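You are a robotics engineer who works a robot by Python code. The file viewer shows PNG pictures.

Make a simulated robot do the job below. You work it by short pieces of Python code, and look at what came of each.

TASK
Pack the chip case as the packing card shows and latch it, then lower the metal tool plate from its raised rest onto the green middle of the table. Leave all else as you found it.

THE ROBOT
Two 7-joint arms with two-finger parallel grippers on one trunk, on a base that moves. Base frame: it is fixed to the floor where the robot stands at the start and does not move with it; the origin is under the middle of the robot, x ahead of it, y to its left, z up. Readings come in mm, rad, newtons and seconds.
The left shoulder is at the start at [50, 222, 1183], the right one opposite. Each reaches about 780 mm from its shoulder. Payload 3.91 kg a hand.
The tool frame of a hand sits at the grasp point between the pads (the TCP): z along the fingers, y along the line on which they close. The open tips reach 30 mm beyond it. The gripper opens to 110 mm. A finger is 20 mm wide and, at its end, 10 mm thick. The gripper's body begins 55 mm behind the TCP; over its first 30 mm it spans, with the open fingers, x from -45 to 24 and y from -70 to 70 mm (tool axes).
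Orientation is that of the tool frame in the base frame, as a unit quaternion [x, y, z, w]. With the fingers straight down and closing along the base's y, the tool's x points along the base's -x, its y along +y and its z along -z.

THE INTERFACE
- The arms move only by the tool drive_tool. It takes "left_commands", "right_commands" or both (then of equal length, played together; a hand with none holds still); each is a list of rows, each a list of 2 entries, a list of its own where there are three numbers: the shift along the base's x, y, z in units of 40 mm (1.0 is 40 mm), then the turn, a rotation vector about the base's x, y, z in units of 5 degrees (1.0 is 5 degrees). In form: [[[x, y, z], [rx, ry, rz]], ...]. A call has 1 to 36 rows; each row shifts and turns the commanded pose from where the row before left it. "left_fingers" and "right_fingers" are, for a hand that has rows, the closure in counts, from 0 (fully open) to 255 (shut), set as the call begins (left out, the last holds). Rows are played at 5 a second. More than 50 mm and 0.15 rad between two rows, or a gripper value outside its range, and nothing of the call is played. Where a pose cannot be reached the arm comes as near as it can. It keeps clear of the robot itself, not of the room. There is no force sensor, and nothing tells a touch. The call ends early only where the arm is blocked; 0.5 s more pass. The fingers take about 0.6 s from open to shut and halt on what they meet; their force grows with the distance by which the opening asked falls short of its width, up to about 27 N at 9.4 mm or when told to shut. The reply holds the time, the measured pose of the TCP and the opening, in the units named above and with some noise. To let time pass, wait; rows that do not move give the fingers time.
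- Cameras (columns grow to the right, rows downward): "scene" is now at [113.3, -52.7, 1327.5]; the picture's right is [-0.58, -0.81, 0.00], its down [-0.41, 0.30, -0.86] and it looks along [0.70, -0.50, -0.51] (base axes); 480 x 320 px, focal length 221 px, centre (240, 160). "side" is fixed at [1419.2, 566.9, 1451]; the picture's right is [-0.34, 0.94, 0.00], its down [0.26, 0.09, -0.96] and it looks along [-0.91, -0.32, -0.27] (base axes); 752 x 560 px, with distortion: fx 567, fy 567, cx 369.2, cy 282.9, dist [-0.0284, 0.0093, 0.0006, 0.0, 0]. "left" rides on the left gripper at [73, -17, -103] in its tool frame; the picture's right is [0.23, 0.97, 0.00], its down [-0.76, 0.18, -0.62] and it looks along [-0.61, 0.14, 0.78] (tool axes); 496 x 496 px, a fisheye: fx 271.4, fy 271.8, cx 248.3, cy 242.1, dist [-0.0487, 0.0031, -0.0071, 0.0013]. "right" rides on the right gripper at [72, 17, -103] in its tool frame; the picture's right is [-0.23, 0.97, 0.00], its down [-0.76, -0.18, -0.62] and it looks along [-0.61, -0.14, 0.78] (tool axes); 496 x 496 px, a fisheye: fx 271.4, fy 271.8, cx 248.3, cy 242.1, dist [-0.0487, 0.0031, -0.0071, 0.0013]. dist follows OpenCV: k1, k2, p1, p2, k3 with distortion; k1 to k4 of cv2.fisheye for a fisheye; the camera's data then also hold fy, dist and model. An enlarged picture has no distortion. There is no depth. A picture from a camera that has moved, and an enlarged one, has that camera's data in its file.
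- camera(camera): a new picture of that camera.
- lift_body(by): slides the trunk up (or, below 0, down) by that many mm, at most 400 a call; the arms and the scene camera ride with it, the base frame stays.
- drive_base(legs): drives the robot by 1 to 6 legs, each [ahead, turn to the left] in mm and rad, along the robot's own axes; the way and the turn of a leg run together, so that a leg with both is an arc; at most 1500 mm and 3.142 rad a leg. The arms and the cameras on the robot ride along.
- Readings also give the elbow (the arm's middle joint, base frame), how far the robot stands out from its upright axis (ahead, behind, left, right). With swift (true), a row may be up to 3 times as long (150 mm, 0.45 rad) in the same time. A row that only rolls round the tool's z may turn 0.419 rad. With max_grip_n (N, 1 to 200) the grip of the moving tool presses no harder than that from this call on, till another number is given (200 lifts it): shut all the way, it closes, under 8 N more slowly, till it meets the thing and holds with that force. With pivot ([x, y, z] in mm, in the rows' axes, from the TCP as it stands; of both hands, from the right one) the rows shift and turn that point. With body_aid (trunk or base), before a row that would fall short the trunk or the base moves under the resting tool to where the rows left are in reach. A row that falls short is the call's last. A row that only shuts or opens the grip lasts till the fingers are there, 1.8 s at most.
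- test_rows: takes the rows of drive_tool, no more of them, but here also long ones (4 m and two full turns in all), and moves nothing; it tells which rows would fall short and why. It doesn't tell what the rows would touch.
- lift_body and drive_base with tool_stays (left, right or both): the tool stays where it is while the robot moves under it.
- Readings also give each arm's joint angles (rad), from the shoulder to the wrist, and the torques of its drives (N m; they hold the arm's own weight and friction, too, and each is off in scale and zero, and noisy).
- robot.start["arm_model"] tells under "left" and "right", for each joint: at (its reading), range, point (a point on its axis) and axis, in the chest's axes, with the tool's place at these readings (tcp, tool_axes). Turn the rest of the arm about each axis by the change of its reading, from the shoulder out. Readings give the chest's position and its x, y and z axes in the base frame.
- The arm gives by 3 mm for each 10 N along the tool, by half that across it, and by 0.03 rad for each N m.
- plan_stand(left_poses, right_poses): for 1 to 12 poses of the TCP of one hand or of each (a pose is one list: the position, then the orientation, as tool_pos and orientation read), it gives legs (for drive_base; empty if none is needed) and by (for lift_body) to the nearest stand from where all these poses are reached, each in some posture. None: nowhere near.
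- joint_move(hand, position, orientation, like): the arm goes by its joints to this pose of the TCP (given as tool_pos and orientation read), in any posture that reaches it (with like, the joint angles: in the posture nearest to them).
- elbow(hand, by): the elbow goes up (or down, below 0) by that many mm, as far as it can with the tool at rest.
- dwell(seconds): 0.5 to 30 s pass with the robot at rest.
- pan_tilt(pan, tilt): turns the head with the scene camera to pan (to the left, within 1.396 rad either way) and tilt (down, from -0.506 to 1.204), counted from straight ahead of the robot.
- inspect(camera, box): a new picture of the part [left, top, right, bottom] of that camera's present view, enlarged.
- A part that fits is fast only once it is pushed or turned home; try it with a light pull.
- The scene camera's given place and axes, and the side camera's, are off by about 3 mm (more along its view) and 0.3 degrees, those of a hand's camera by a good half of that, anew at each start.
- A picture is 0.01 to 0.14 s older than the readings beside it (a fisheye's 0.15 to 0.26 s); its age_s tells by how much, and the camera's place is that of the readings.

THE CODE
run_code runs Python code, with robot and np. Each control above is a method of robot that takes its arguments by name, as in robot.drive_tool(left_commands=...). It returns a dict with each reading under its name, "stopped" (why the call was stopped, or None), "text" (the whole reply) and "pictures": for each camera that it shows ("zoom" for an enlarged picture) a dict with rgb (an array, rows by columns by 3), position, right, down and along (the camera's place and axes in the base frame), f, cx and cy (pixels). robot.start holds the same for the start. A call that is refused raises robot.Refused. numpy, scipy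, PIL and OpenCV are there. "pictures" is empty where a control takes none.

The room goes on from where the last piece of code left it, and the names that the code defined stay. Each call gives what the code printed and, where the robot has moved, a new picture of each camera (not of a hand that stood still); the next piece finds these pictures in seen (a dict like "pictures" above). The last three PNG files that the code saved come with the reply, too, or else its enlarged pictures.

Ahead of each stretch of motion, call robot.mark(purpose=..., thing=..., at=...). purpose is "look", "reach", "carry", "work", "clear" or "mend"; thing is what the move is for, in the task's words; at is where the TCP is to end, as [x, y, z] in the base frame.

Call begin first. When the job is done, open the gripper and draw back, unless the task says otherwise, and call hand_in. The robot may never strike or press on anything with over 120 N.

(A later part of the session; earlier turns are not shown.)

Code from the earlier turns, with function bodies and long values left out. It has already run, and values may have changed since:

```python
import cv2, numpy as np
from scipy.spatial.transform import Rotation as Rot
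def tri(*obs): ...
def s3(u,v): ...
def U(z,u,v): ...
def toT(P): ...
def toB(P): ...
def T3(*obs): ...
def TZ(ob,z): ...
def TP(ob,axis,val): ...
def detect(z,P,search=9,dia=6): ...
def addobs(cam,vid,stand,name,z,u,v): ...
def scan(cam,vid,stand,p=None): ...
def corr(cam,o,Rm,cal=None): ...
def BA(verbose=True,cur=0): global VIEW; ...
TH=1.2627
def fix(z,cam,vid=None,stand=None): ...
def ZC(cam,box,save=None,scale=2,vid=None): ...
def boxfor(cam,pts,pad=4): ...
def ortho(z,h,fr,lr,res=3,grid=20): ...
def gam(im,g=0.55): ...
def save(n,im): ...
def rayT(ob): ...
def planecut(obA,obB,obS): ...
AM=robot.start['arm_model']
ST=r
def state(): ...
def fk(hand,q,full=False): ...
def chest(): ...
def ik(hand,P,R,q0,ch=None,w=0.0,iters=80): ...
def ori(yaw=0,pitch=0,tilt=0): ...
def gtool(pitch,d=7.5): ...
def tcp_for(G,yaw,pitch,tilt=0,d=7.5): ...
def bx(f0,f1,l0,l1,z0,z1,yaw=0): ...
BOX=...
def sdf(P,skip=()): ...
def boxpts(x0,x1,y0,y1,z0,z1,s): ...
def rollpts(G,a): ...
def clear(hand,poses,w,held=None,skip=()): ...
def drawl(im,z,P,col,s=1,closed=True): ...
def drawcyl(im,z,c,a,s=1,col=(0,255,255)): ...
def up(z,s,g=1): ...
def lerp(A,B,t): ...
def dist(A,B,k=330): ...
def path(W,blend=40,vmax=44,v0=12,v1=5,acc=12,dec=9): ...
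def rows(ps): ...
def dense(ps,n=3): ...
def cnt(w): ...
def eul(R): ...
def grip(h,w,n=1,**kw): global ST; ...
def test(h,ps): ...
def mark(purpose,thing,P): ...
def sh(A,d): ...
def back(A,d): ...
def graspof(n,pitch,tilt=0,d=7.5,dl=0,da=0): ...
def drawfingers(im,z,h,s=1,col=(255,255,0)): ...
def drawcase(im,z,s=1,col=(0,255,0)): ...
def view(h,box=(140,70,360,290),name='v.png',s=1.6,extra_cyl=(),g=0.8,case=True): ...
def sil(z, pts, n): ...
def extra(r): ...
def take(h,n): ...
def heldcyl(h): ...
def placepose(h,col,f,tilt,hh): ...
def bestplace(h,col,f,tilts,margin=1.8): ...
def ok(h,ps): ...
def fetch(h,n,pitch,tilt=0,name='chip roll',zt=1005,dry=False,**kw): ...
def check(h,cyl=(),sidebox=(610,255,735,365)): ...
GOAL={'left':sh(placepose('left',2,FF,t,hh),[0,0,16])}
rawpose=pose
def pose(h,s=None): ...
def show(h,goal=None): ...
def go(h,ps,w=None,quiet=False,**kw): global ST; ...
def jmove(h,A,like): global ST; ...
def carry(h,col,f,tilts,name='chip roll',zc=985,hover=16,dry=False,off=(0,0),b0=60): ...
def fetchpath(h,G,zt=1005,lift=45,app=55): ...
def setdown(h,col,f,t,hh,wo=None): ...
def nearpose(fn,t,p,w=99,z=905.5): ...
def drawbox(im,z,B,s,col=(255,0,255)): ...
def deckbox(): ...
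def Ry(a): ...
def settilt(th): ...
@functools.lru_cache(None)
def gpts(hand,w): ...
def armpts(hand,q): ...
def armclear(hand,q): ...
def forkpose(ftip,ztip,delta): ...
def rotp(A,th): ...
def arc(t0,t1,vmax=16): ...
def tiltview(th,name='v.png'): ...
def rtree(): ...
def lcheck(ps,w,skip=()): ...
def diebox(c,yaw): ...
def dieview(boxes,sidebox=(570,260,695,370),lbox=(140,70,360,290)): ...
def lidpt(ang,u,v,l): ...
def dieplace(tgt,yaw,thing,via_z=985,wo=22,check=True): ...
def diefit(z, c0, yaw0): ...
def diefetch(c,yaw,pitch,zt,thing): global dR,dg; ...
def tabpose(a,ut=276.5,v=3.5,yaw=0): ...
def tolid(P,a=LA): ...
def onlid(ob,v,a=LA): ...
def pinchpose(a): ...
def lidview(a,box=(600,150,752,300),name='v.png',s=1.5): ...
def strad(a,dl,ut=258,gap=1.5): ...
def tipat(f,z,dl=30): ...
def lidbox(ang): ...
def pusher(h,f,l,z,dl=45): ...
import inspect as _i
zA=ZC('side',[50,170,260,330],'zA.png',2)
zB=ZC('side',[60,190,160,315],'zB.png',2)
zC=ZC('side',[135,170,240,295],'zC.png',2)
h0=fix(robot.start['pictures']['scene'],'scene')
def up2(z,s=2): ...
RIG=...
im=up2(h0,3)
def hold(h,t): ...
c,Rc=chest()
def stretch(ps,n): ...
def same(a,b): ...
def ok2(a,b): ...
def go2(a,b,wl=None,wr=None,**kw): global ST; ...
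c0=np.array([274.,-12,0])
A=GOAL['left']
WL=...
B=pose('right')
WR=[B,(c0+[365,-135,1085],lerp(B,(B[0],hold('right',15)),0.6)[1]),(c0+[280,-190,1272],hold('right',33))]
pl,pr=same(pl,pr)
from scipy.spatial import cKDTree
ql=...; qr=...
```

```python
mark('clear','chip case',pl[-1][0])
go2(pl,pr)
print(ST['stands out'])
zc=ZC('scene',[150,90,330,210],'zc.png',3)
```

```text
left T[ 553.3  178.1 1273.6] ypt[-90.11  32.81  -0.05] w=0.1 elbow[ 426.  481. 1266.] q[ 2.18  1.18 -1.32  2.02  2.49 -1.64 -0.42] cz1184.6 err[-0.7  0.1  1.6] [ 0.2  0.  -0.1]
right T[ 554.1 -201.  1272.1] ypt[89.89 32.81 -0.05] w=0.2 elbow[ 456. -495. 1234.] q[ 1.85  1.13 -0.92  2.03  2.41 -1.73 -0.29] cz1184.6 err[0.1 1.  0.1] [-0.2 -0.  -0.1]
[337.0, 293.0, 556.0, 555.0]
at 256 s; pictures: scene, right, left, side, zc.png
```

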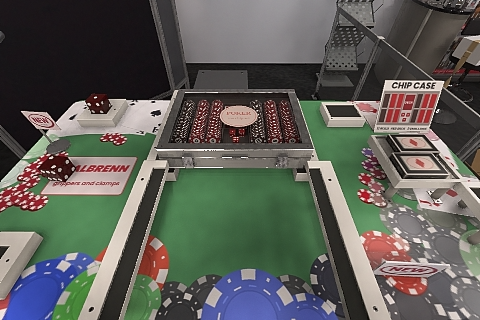

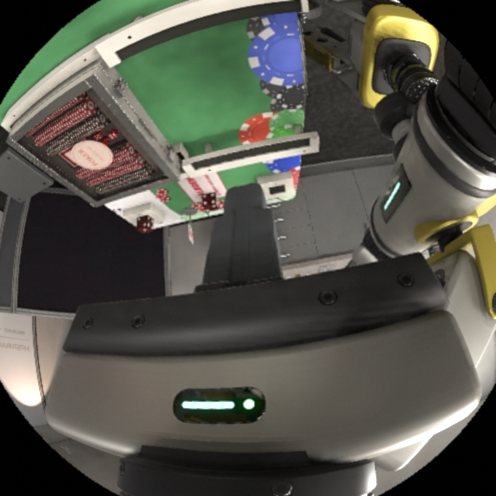

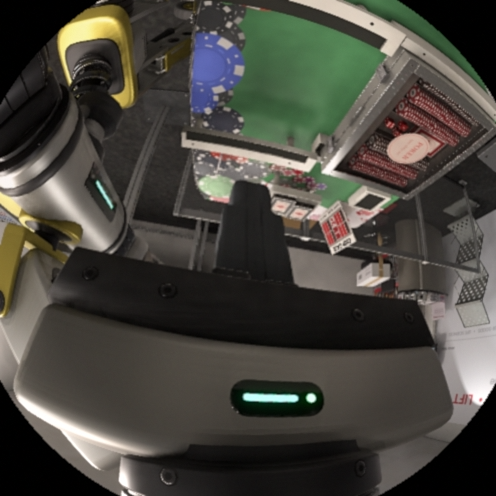

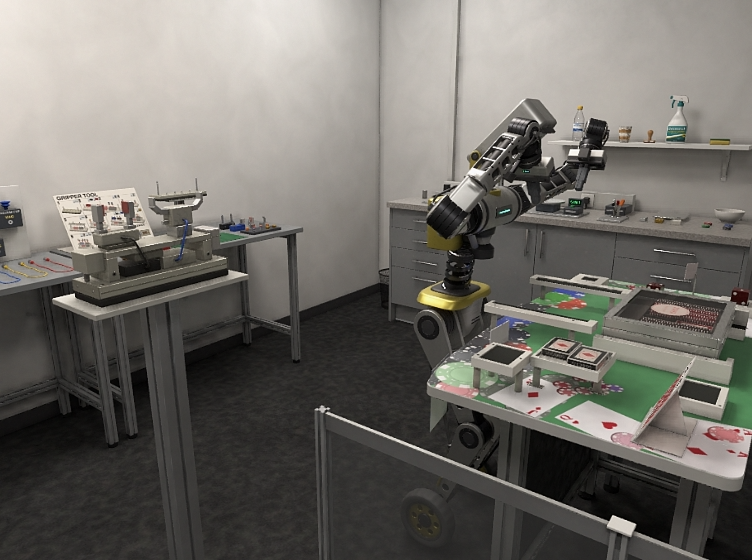

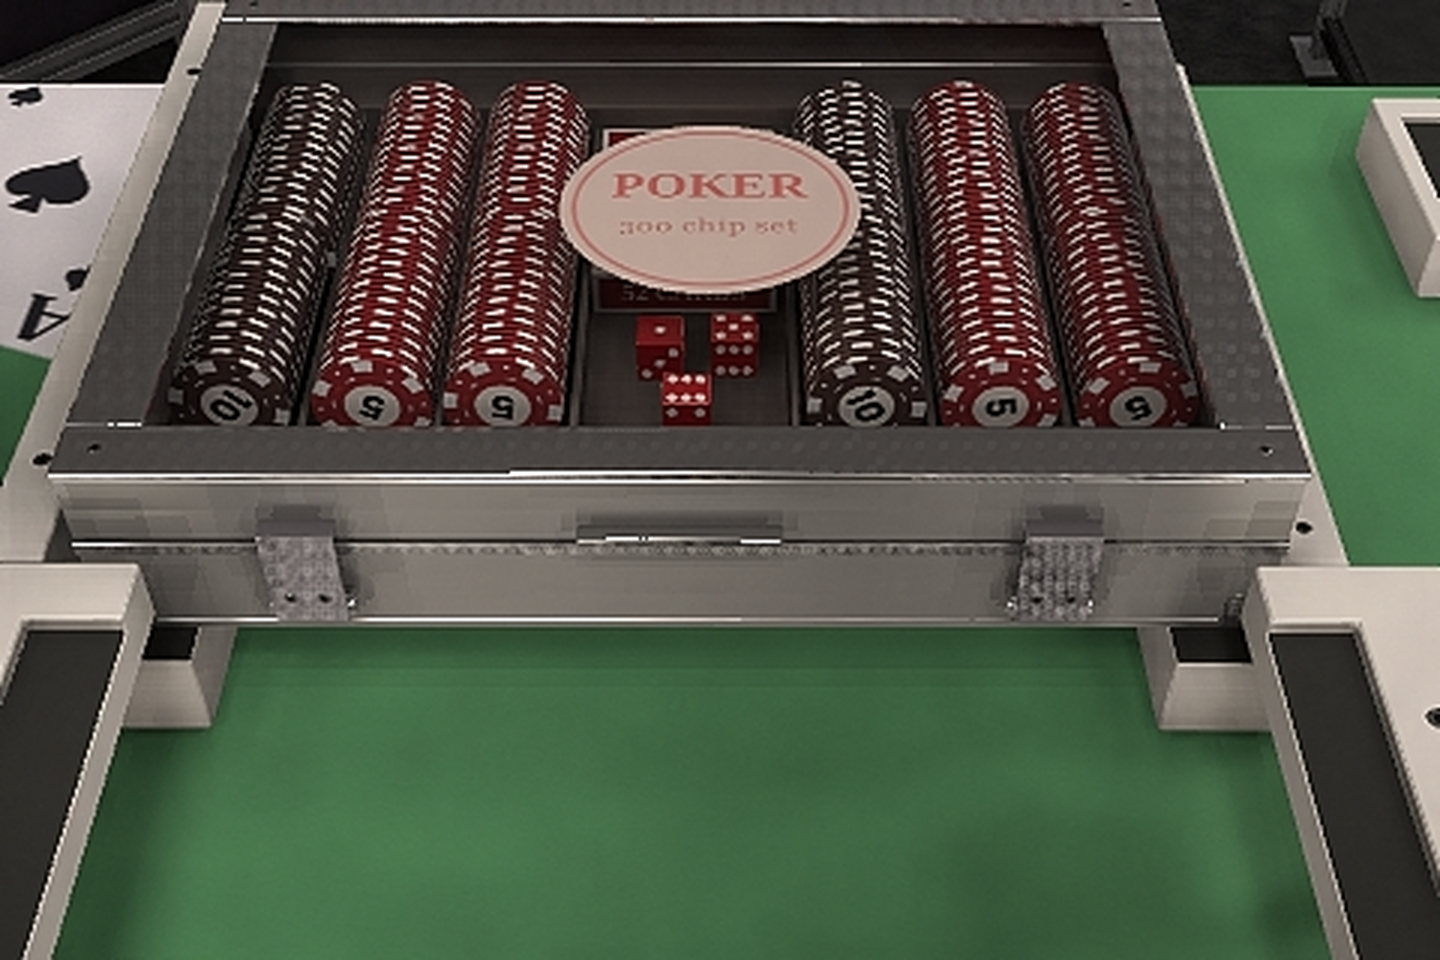

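```python
HREF=fix(seen['scene'],'scene')
zr1=ZC('scene',[60,130,420,320],'zr1.png',3)
im=cv2.resize(zr1['rgb'],None,fx=3,fy=3,interpolation=cv2.INTER_CUBIC)
for k in ('railL','railR','supL','supR','supL2','supR2','latchL','latchR'): drawbox(im,zr1,BOX[k],3); print(k,BOX[k][0]-BOX[k][1],BOX[k][0]+BOX[k][1])
save('zr1.png',im)
def stand(s=None):
    s=s or ST; x,y,a=s['robot x, y, heading']; p=toT([x,y,0]); return np.array([p[0],p[1],a-TH])
def track(S,legs,n=24):
    out=[np.array(S,float)]
    for d,a in legs:
        for i in range(n):
            x,y,t=out[-1]; out.append(np.array([x+d/n*np.cos(t+a/n/2),y+d/n*np.sin(t+a/n/2),t+a/n]))
    return out
def bodypts(w=0):
    P=[]
    for h in ('left','right'):
        a=rawpose(h); P.append((gpts(h,w)@a[1].T+a[0])[::7])
        for p,r in armpts(h,np.array(ST[h+'_joint angles'])): P.append(p+r*np.vstack([np.eye(3),-np.eye(3)]))
    return np.vstack(P)
def moved(P,S0,S):
    R=Rot.from_euler('z',S[2]-S0[2]).as_matrix(); return (P-[S0[0],S0[1],0])@R.T+[S[0],S[1],0]
S0=stand(); print(S0)
from scipy.optimize import fsolve
a1=np.radians(120); Rr=260
def L(x): return [[-x[0],0],[0,-a1-S0[2]],[x[1],0],[Rr*a1,a1]]
x=fsolve(lambda x:track(S0,L(x))[-1][:2]-[-355,-1030],[400,700]); legs=L(x); print(np.round(legs,3))
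P=bodypts()
tr=track(S0,legs)
for S in tr[::4]: print(np.round(S,2),sdf(moved(P,S0,S)),round(moved(P,S0,S)[:,0].min()))
```

```text
railL [432. 163. 916.] [742.  213.  939.3]
railR [ 432. -213.  916.] [ 742.  -163.   939.3]
supL [745. 186. 859.] [1050.  208.  937.]
supR [ 745. -202.  859.] [1050.  -178.   909.3]
supL2 [747. 152. 859.] [1061.   186.   895.5]
supR2 [ 747. -178.  859.] [1061.  -149.   895.5]
latchL [746. 100. 909.] [757. 124. 948.]
latchR [ 746. -117.  909.] [757. -93. 948.]
[271.31  -13.789   0.008]
[[-492.453    0.   ]
 [   0.      -2.103]
 [ 718.224    0.   ]
 [ 544.543    2.094]]
[271.31 -13.79   0.01] (219.1, 'railR') 268
[189.24 -14.47   0.01] (266.7, 'railR') 186
[107.16 -15.15   0.01] (303.9, 'railR') 104
[ 25.09 -15.83   0.01] (322.6, 'ped') 22
[-56.98 -16.51   0.01] (315.6, 'ped') -60
[-139.05  -17.2     0.01] (314.9, 'ped') -143
[-221.13  -17.88    0.01] (314.5, 'ped') -225
[-221.13  -17.88   -0.34] (343.3, 'ped') -297
[-221.13  -17.88   -0.69] (348.6, 'railL') -429
[-221.13  -17.88   -1.04] (316.0, 'railL') -592
[-221.13  -17.88   -1.39] (313.4, 'railR') -717
[-221.13  -17.88   -1.74] (337.3, 'railR') -782
[-221.13  -17.88   -2.09] (421.5, 'ped') -779
[-280.98 -121.54   -2.09] (326.2, 'ped') -839
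[-340.83 -225.21   -2.09] (232.5, 'boxL') -898
[-400.68 -328.88   -2.09] (149.3, 'boxL') -958
[-460.53 -432.54   -2.09] (117.4, 'boxL') -1018
[-520.39 -536.21   -2.09] (166.3, 'beam') -1078
[-580.24 -639.88   -2.09] (221.6, 'ped') -1138
[-611.13 -724.75   -1.75] (140.9, 'beam') -1172
[-611.13 -815.08   -1.4 ] (91.7, 'boxL') -1108
[-580.24 -899.96   -1.05] (100.9, 'boxL') -953
[-522.18 -969.15   -0.7 ] (144.8, 'unitL') -732
[ -443.95 -1014.32    -0.35] (87.1, 'jawL') -522
[ -355. -1030.    -0.] (104.0, 'jawL') -358
at 256 s; pictures: zr1.png
```

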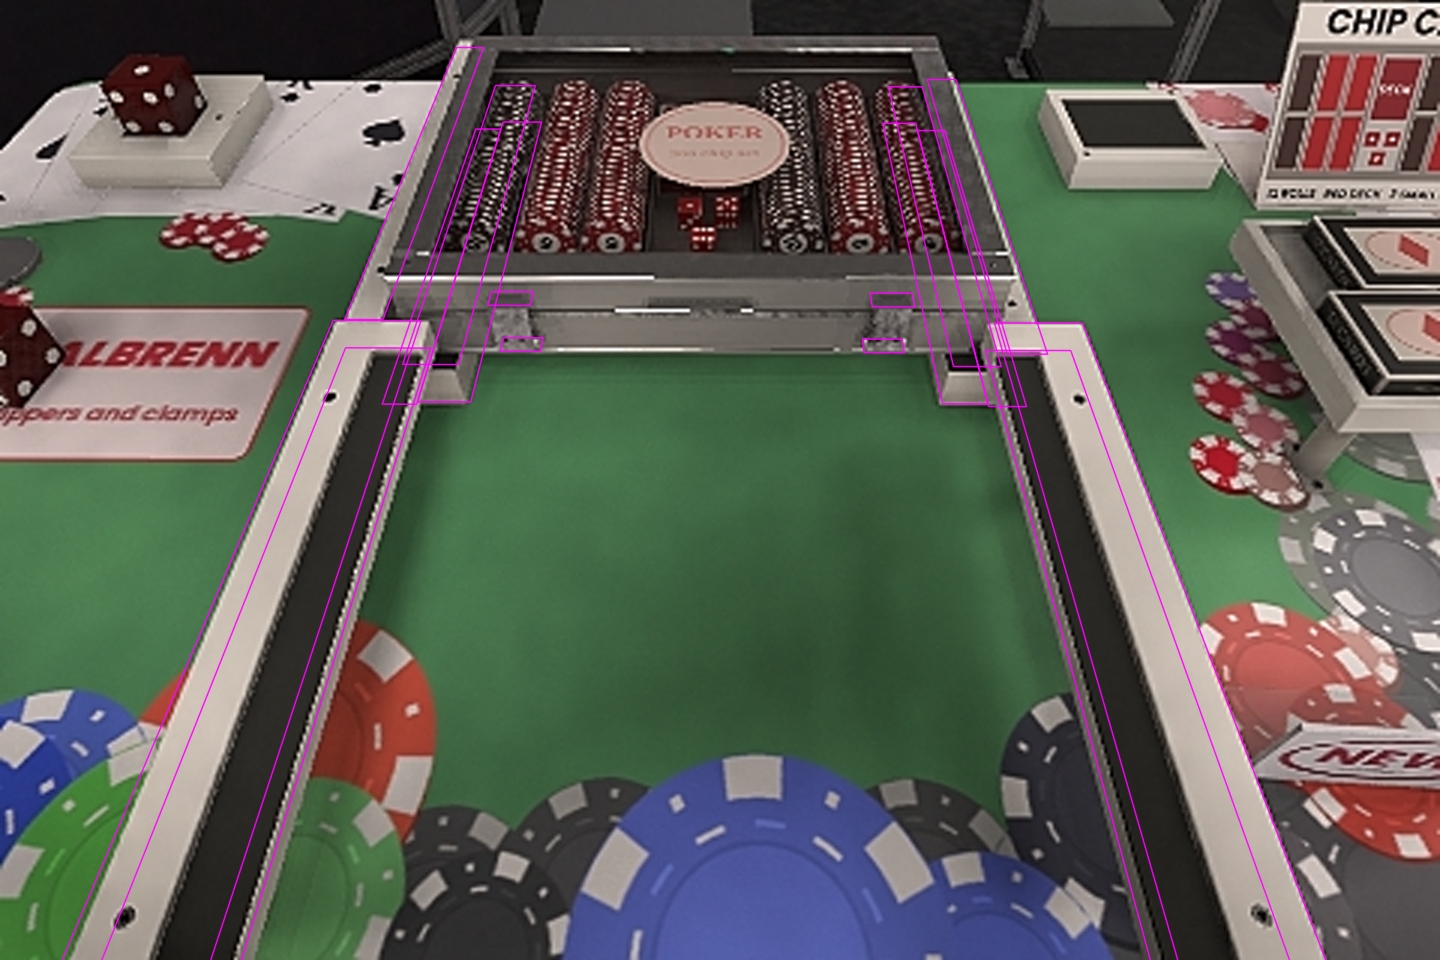

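```python
mark('reach','metal tool plate',[-75,-840,1272])
ST=robot.drive_base(legs=[[float(a),float(b)] for a,b in legs[:3]]); extra(ST); GOAL['left']=GOAL['right']=None
S1=stand(); print(S1, track(S0,legs[:3])[-1])
def L2(x): return [[x[0],0],[x[1],-S1[2]]]
x=fsolve(lambda x:track(S1,L2(x))[-1][:2]-[-355,-1030],[0,540]); legs2=L2(x); print(np.round(legs2,3))
P=bodypts()
for S in track(S1,legs2)[24::4]: print(np.round(S,2),sdf(moved(P,S1,S)),round(moved(P,S1,S)[:,0].min()))
```

```text
[-586.889 -639.392   -2.078] [-580.238 -639.876   -2.094]
[[ -2.003   0.   ]
 [548.613   2.078]]
[-585.92 -637.64   -2.08] (213.9, 'ped') -1151
[-615.73 -723.63   -1.73] (143.5, 'beam') -1172
[-614.59 -814.63   -1.39] (109.4, 'beam') -1096
[-582.63 -899.84   -1.04] (101.9, 'boxL') -951
[-523.65 -969.15   -0.69] (147.1, 'unitL') -743
[ -444.65 -1014.32    -0.35] (90.4, 'jawL') -526
[ -355. -1030.    -0.] (105.8, 'jawL') -352
at 268 s; pictures: scene, right, left, side
```

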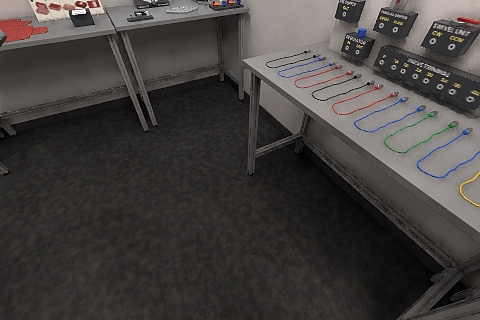

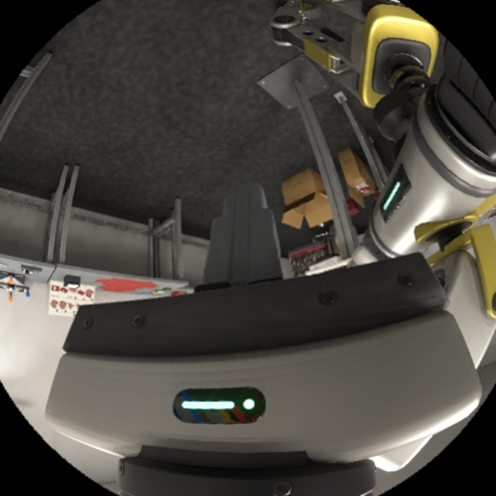

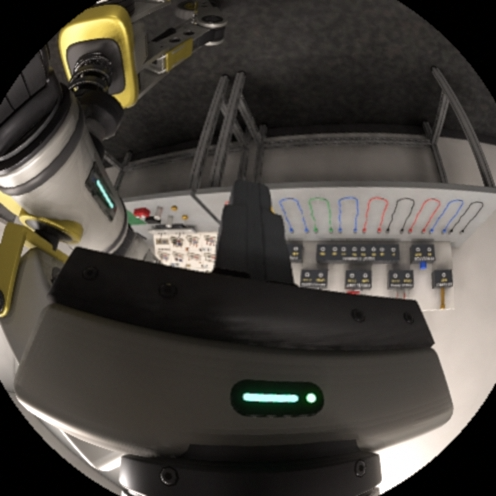

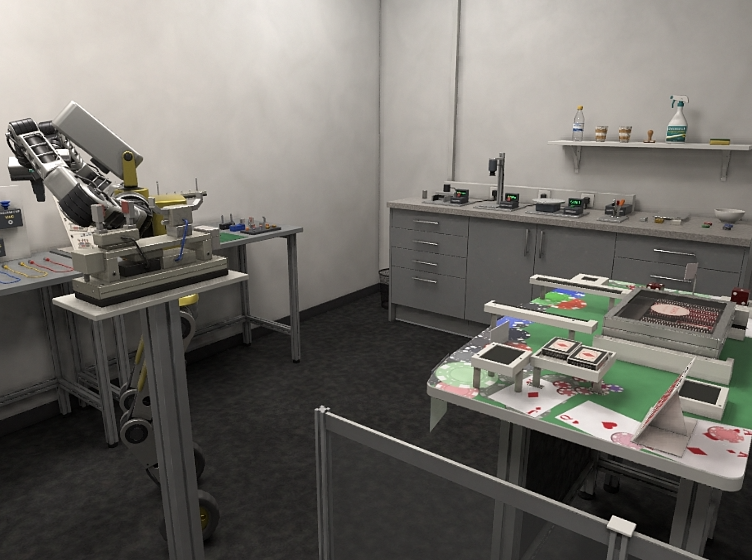

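```python
ST=robot.drive_base(legs=[[547.0,float(-S1[2])]]); extra(ST)
S2=stand(); print(S2); show('left'); show('right'); print(chest())
zf=ZC('scene',[90,0,390,200],'zf.png',3)
im=cv2.resize(zf['rgb'],None,fx=3,fy=3,interpolation=cv2.INTER_CUBIC)
for k in ('ped','rbase','beam','boxL','boxR'): drawbox(im,zf,BOX[k],3)
save('zf2.png',im)
```

```text
NOTE None ['cut short: leg 1']
[ -358.703 -1037.228    -0.005]
left T[ -75.2 -848.7 1272.3] ypt[-90.6   32.73  -0.04] w=0.1 elbow[-197. -545. 1265.] q[ 2.17  1.17 -1.31  2.02  2.49 -1.64 -0.41] cz1184.2
right T[  -78.5 -1228.8  1271.7] ypt[89.41 32.84 -0.02] w=0.2 elbow[ -175. -1519.  1237.] q[ 1.85  1.13 -0.92  2.03  2.41 -1.73 -0.29] cz1184.2
(array([ -356.589, -1035.296,  1184.2  ]), array([[ 1.   ,  0.004, -0.001],
       [-0.004,  1.   , -0.   ],
       [ 0.001,  0.   ,  1.   ]]))
at 273 s; pictures: scene, right, left, side, zf.png, zf2.png
```

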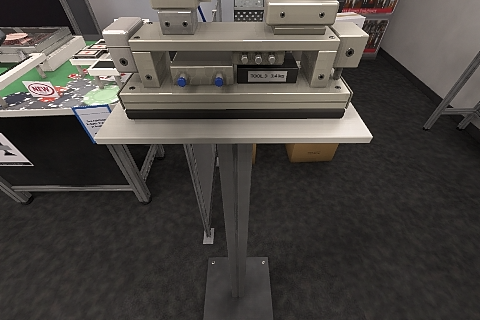

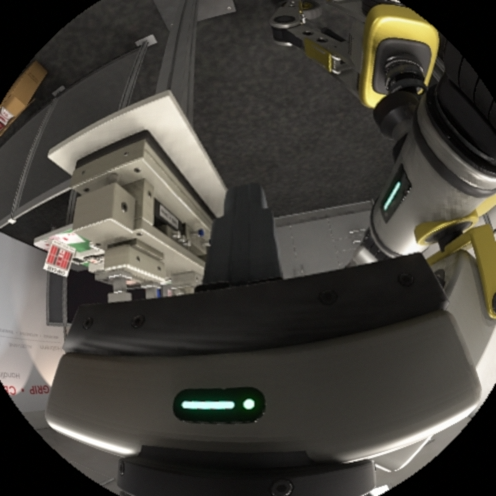

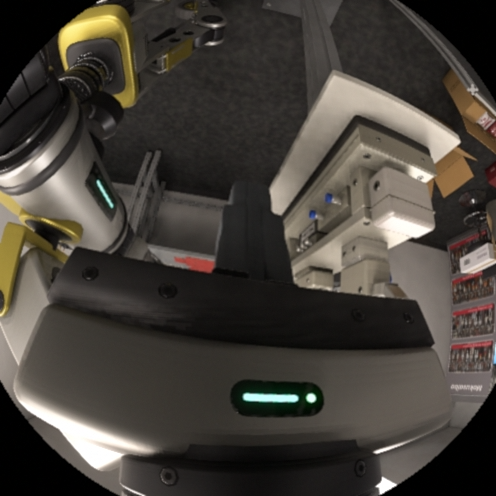

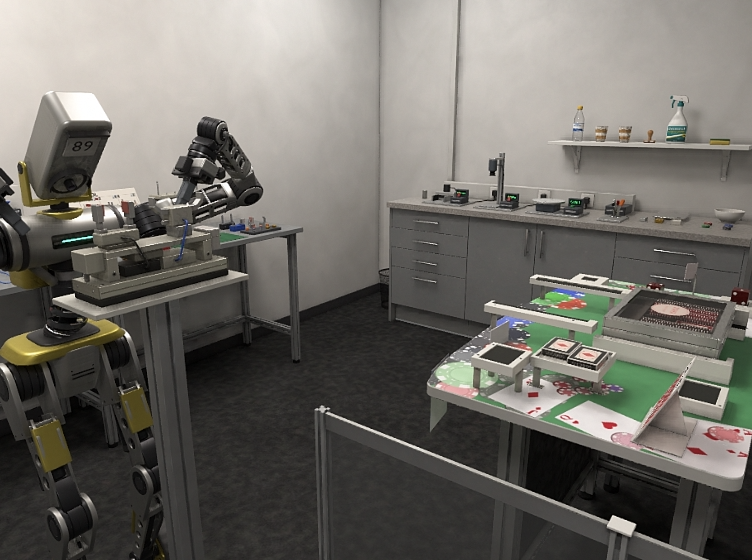

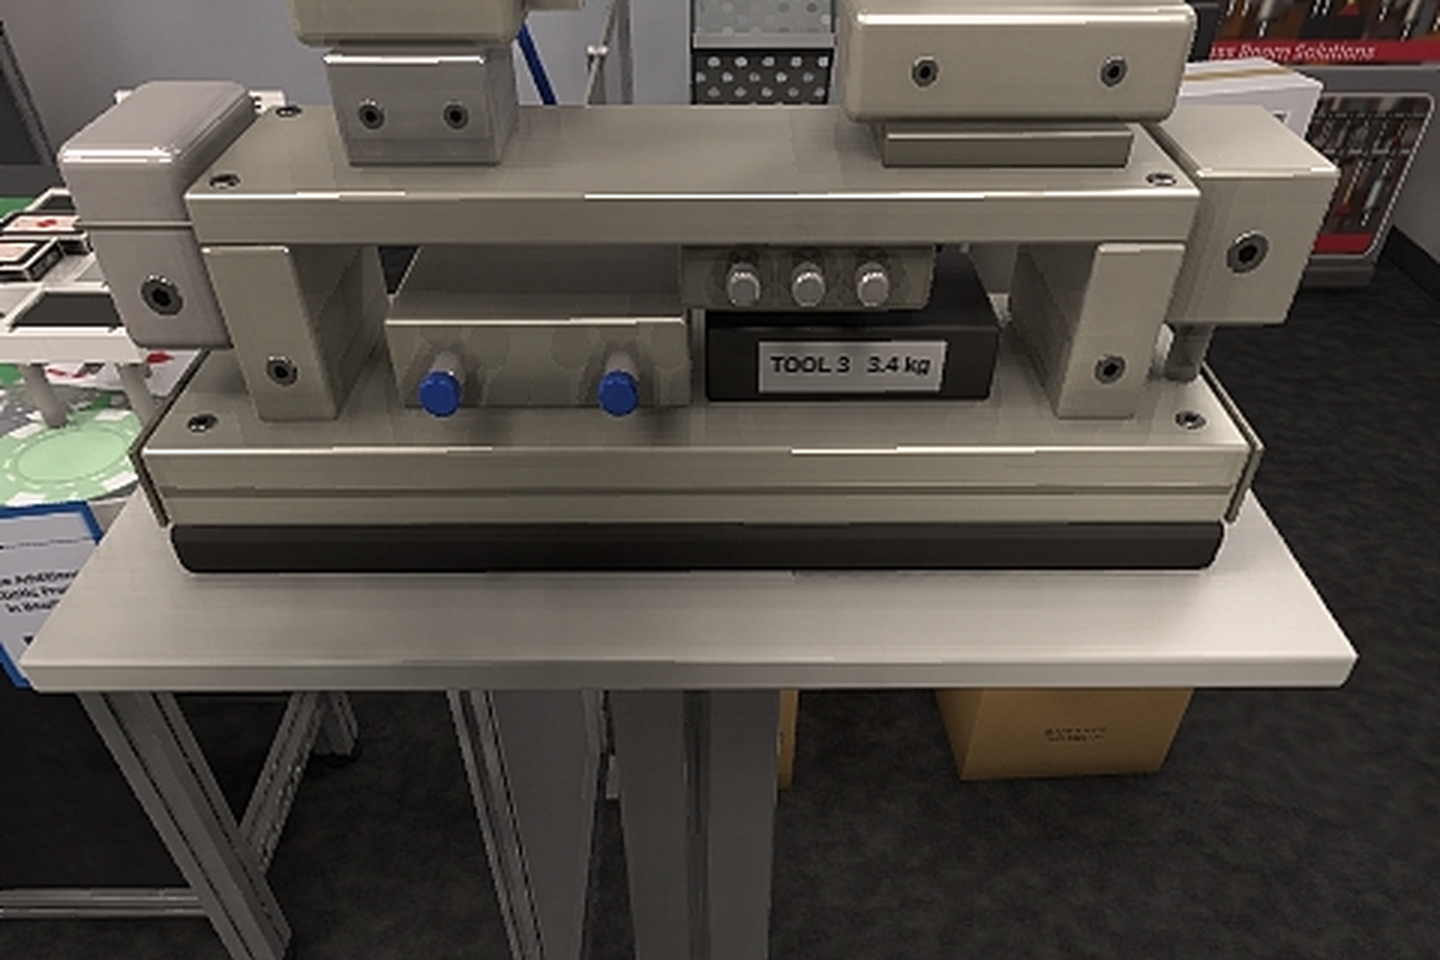

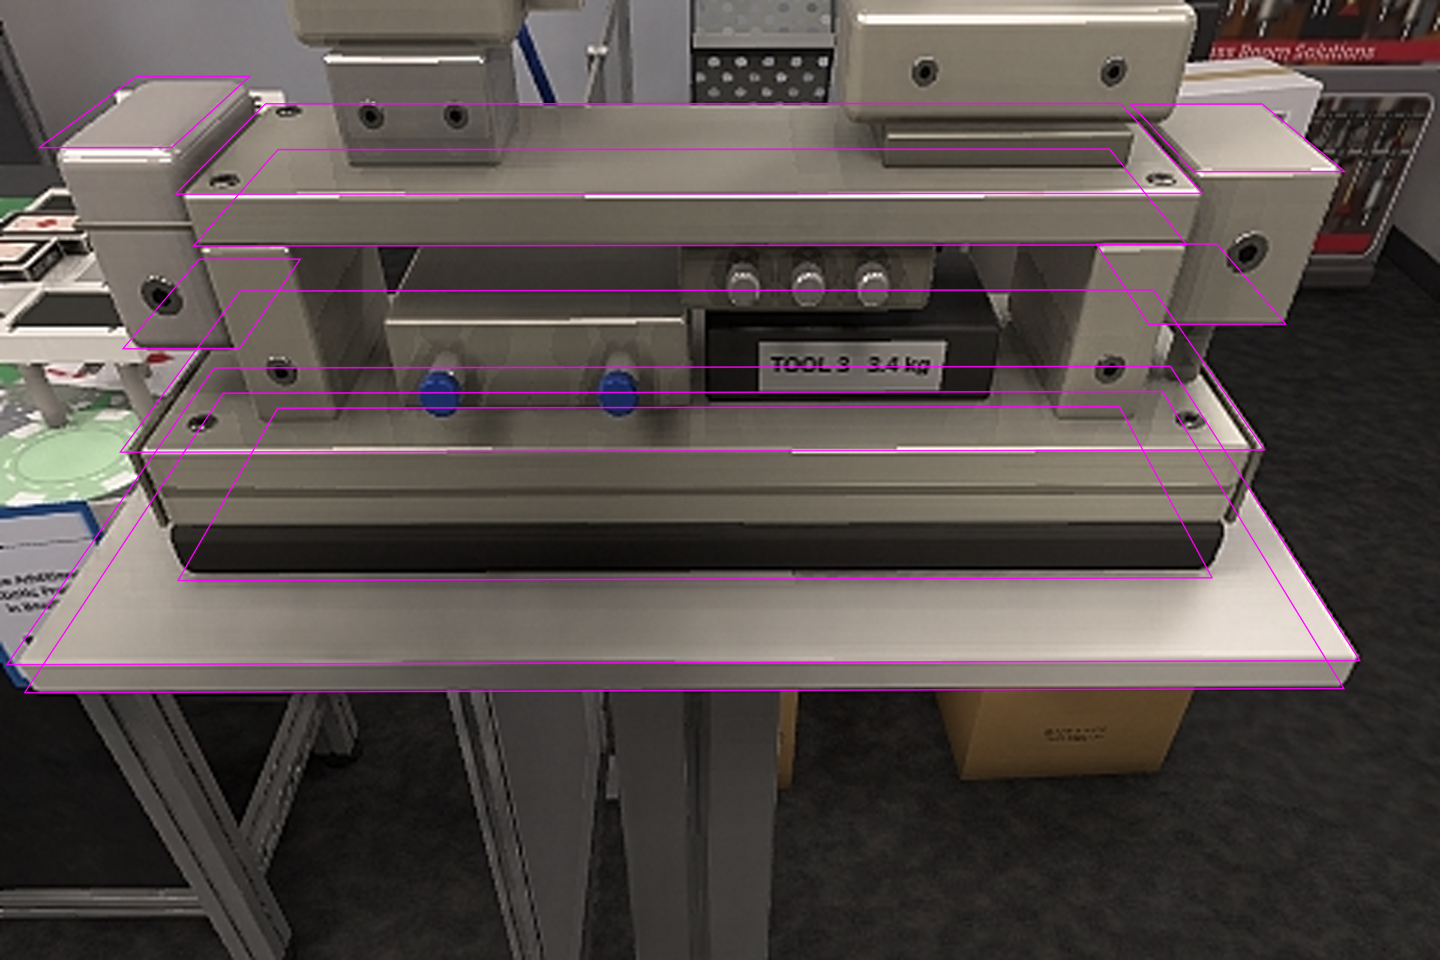

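```python
print(ST['text'][:200]); print(ST['stopped'])
zl=ZC('scene',[95,5,175,125],'zl.png',3); zr=ZC('scene',[300,5,380,125],'zr.png',3)
print('ped',TZ(U(zf,22,663),1119),TZ(U(zf,1356,657),1119))
print('base top',TZ(U(zf,130,457),1159),TZ(U(zf,1263,447),1159))
print('beam',TZ(U(zf,187,197),1217.5),TZ(U(zf,1198,194),1217.5))
print('screws',TZ(U(zf,202,422),1160.3),TZ(U(zf,1189,419),1160.3),TZ(U(zf,223,180),1217.7),TZ(U(zf,1160,178),1217.7),TZ(U(zf,287,110),1217.7))
print('boxR',TZ(U(zf,1338,171),1219.5),TZ(U(zf,1268,105),1219.5),TP(U(zf,1285,322),0,40.5))
print('boxL',TP(U(zf,60,156),0,39),TP(U(zf,135,344),0,39),TP(U(zf,77,226),0,37),TZ(U(zf,155,83),1225.5))
print('tri',T3(U(zf,1338,171),U(zB,400,551)),T3(U(zf,1268,105),U(zB,528,584)),T3(U(zf,1189,419),U(zB,508,793)),T3(U(zf,1160,178),U(zB,597,518)),T3(U(zf,287,110),U(zC,915,573)))
```

```text
t: 273.1
left_tool_pos: [276.6, -327.2, 1272.3]
left_orientation: [0.152, 0.947, -0.045, 0.278]
left_gripper_width: 0.1
left_joint angles: [2.175, 1.173, -1.314, 2.019, 2.487, -1.635, -0.412]
left_joi
None
ped [ -19.5 -849.4 1119. ] [  -18.7 -1205.2  1119. ]
base top [  16.1 -880.6 1159. ] [   20.  -1179.2  1159. ]
beam [  29.8 -912.  1217.5] [   31.2 -1146.4  1217.5]
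screws [  32.  -894.6 1160.3] [   32.6 -1163.   1160.3] [  40.6 -916.9 1217.7] [   41.5 -1140.4  1217.7] [  96.9 -916.6 1217.7]
boxR [   40.5 -1182.   1219.5] [   94.1 -1184.7  1219.5] [   40.5 -1183.3  1183.4]
boxL [  39.  -881.5 1223.4] [  39.  -881.2 1178.7] [  37.  -879.9 1208.7] [  91.1 -885.6 1225.5]
tri (array([   41.8, -1183.1,  1219.1]), [0.4, 0.4]) (array([   95. , -1184.1,  1219.4]), [1.0, 1.0]) (array([   32.3, -1163.5,  1160.3]), [0.6, 0.6]) (array([   39. , -1139.7,  1218.4]), [0.2, 0.2]) (array([  97.1, -916.5, 1217.9]), [0.2, 0.2])
at 273 s; pictures: zl.png, zr.png
```

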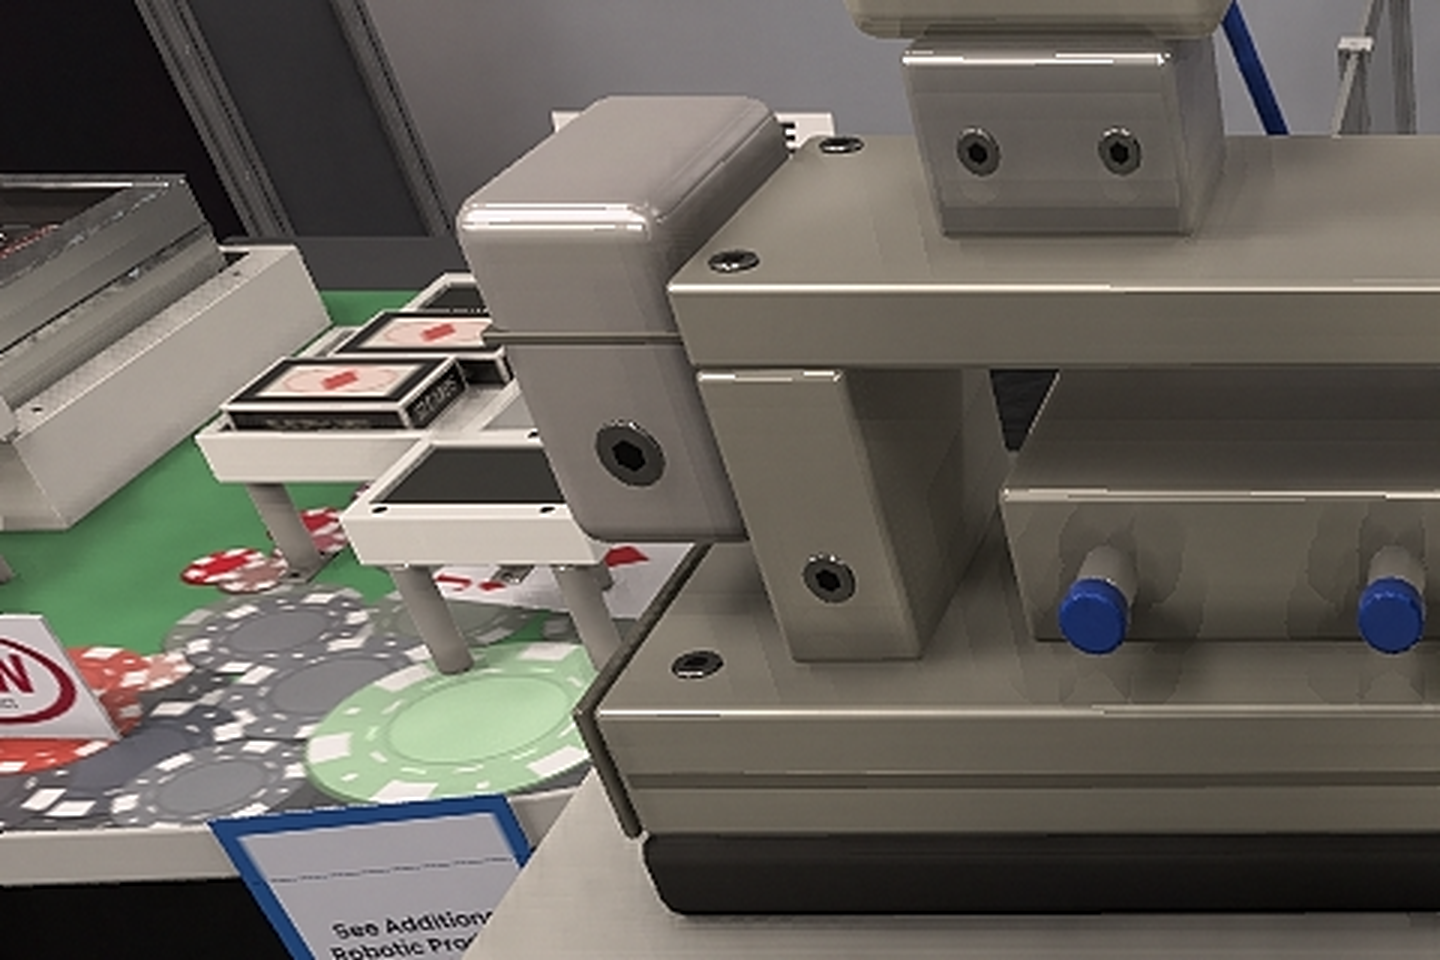

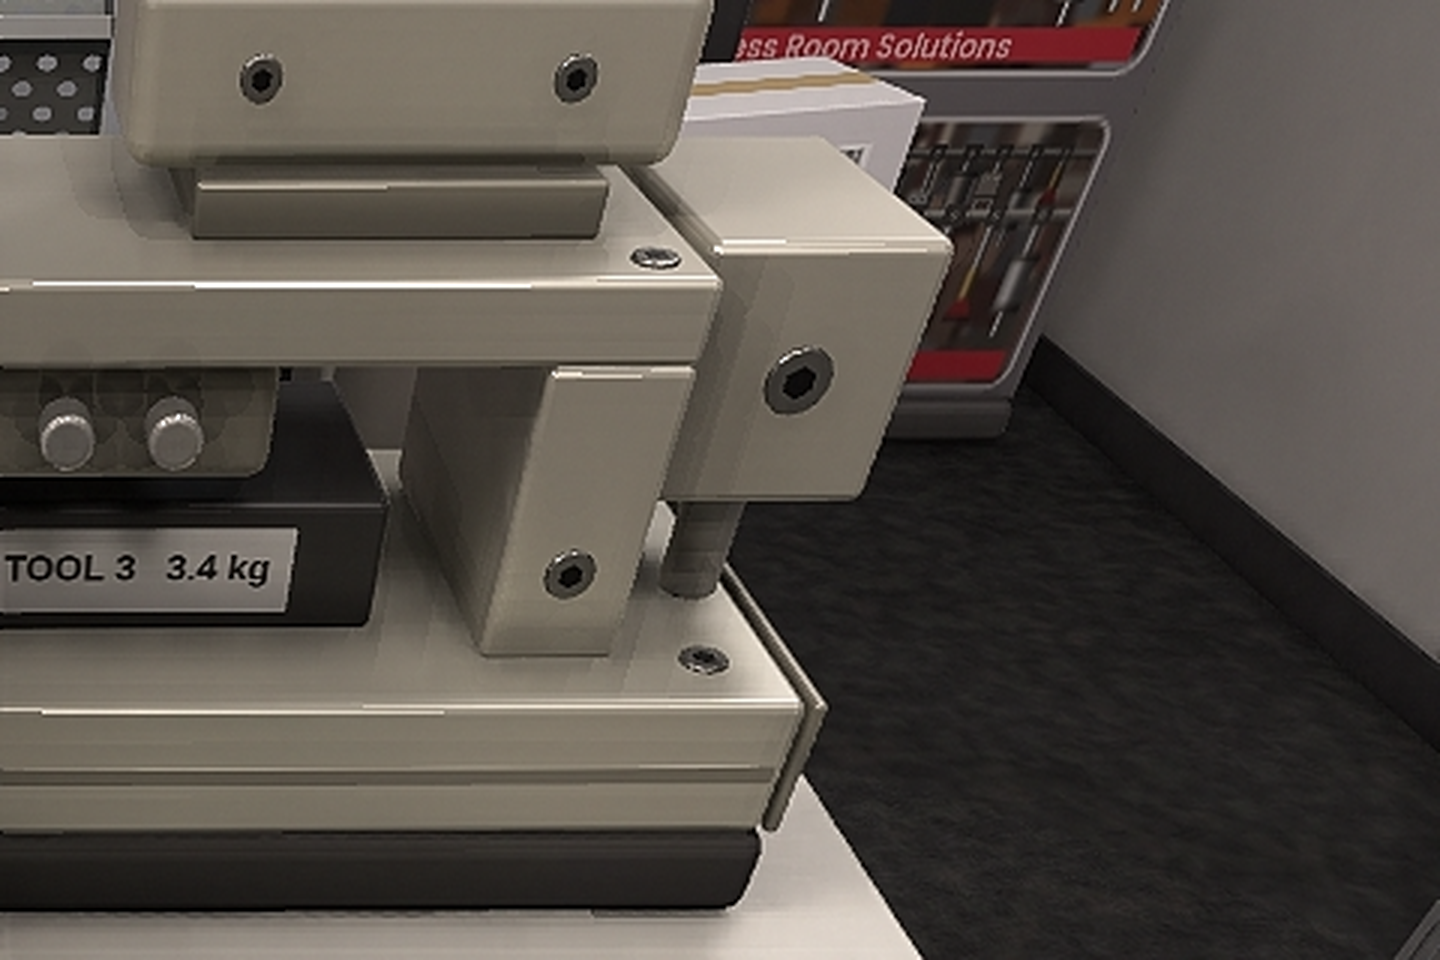

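```python
BOX.update(rbase=bx(17,119,-1178.5,-879.5,1119,1160),beam=bx(31.5,104,-1146.5,-910.5,1206,1217.5),rpostL=bx(31.5,104,-932,-910.5,1160,1206),rpostR=bx(31.5,104,-1146.5,-1125,1160,1206),boxL=bx(37,99,-910.5,-880,1178,1225.5))
GL=(np.array([68,-882,1215.5]),hold('left',33)); GR=(np.array([68,-1176.5,1213]),hold('right',33))
pl=path([pose('left'),back(GL,66),GL],blend=24,vmax=36,v1=4,dec=6); pr=path([pose('right'),back(GR,66),GR],blend=24,vmax=36,v1=4,dec=6)
pl,pr=same(pl,pr)
for a,b in zip(pl,pr): print(a[0].round(),b[0].round(),clear('left',[a],96)[0],clear('right',[b],96)[0])
t=ok2(pl,pr)
assert 'every row is in reach' in t['text'] and clear('left',pl,96)[0][0]>8 and clear('right',pr,96)[0][0]>8
mark('reach','metal tool plate',GL[0])
go2(pl,pr,96,96)
zg=ZC('scene',[60,0,420,160],'zg.png',3)
zg2=ZC('side',[30,150,270,330],'zg2.png',2)
```

```text
[ -75. -849. 1272.] [  -79. -1229.  1272.] (60.3, 'boxL') (72.1, 'boxR')
[ -64. -848. 1272.] [  -67. -1228.  1271.] (50.7, 'boxL') (62.5, 'boxR')
[ -43. -848. 1272.] [  -45. -1225.  1271.] (34.1, 'boxL') (45.5, 'boxR')
[ -10. -847. 1272.] [  -12. -1221.  1270.] (26.2, 'boxL') (33.3, 'boxR')
[  22. -847. 1271.] [   21. -1218.  1269.] (26.3, 'boxL') (30.6, 'boxR')
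[  53. -847. 1270.] [   52. -1214.  1268.] (25.5, 'boxL') (27.6, 'boxR')
[  68. -856. 1255.] [   68. -1203.  1253.] (18.3, 'boxL') (21.9, 'boxR')
[  68. -867. 1238.] [   68. -1192.  1236.] (17.0, 'boxL') (20.5, 'boxR')
[  68. -875. 1226.] [   68. -1184.  1224.] (15.7, 'beam') (16.9, 'rpostR')
[  68. -880. 1219.] [   68. -1179.  1216.] (12.9, 'rpostL') (13.6, 'rpostR')
[  68. -882. 1216.] [   68. -1176.  1213.] (11.4, 'jawL') (12.7, 'rpostR')
test: every row is in reach
left T[  68.8 -881.6 1215.4] ypt[-90.11  32.81  -0.05] w=96.2 elbow[-118. -593. 1260.] q[ 1.96  0.9  -1.45  1.67  2.24 -1.51 -0.66] cz1182.9 err[ 0.8  0.4 -0.1] [ 0.2  0.  -0.1]
right T[   66.2 -1176.6  1213.1] ypt[90.19 32.95 -0.24] w=96.0 elbow[  -96. -1461.  1218.] q[ 1.68  0.82 -1.08  1.69  2.06 -1.64 -0.53] cz1182.9 err[-1.8 -0.1  0.1] [-0.1 -0.2  0.2]
at 275 s; pictures: scene, right, left, side, zg.png, zg2.png
```

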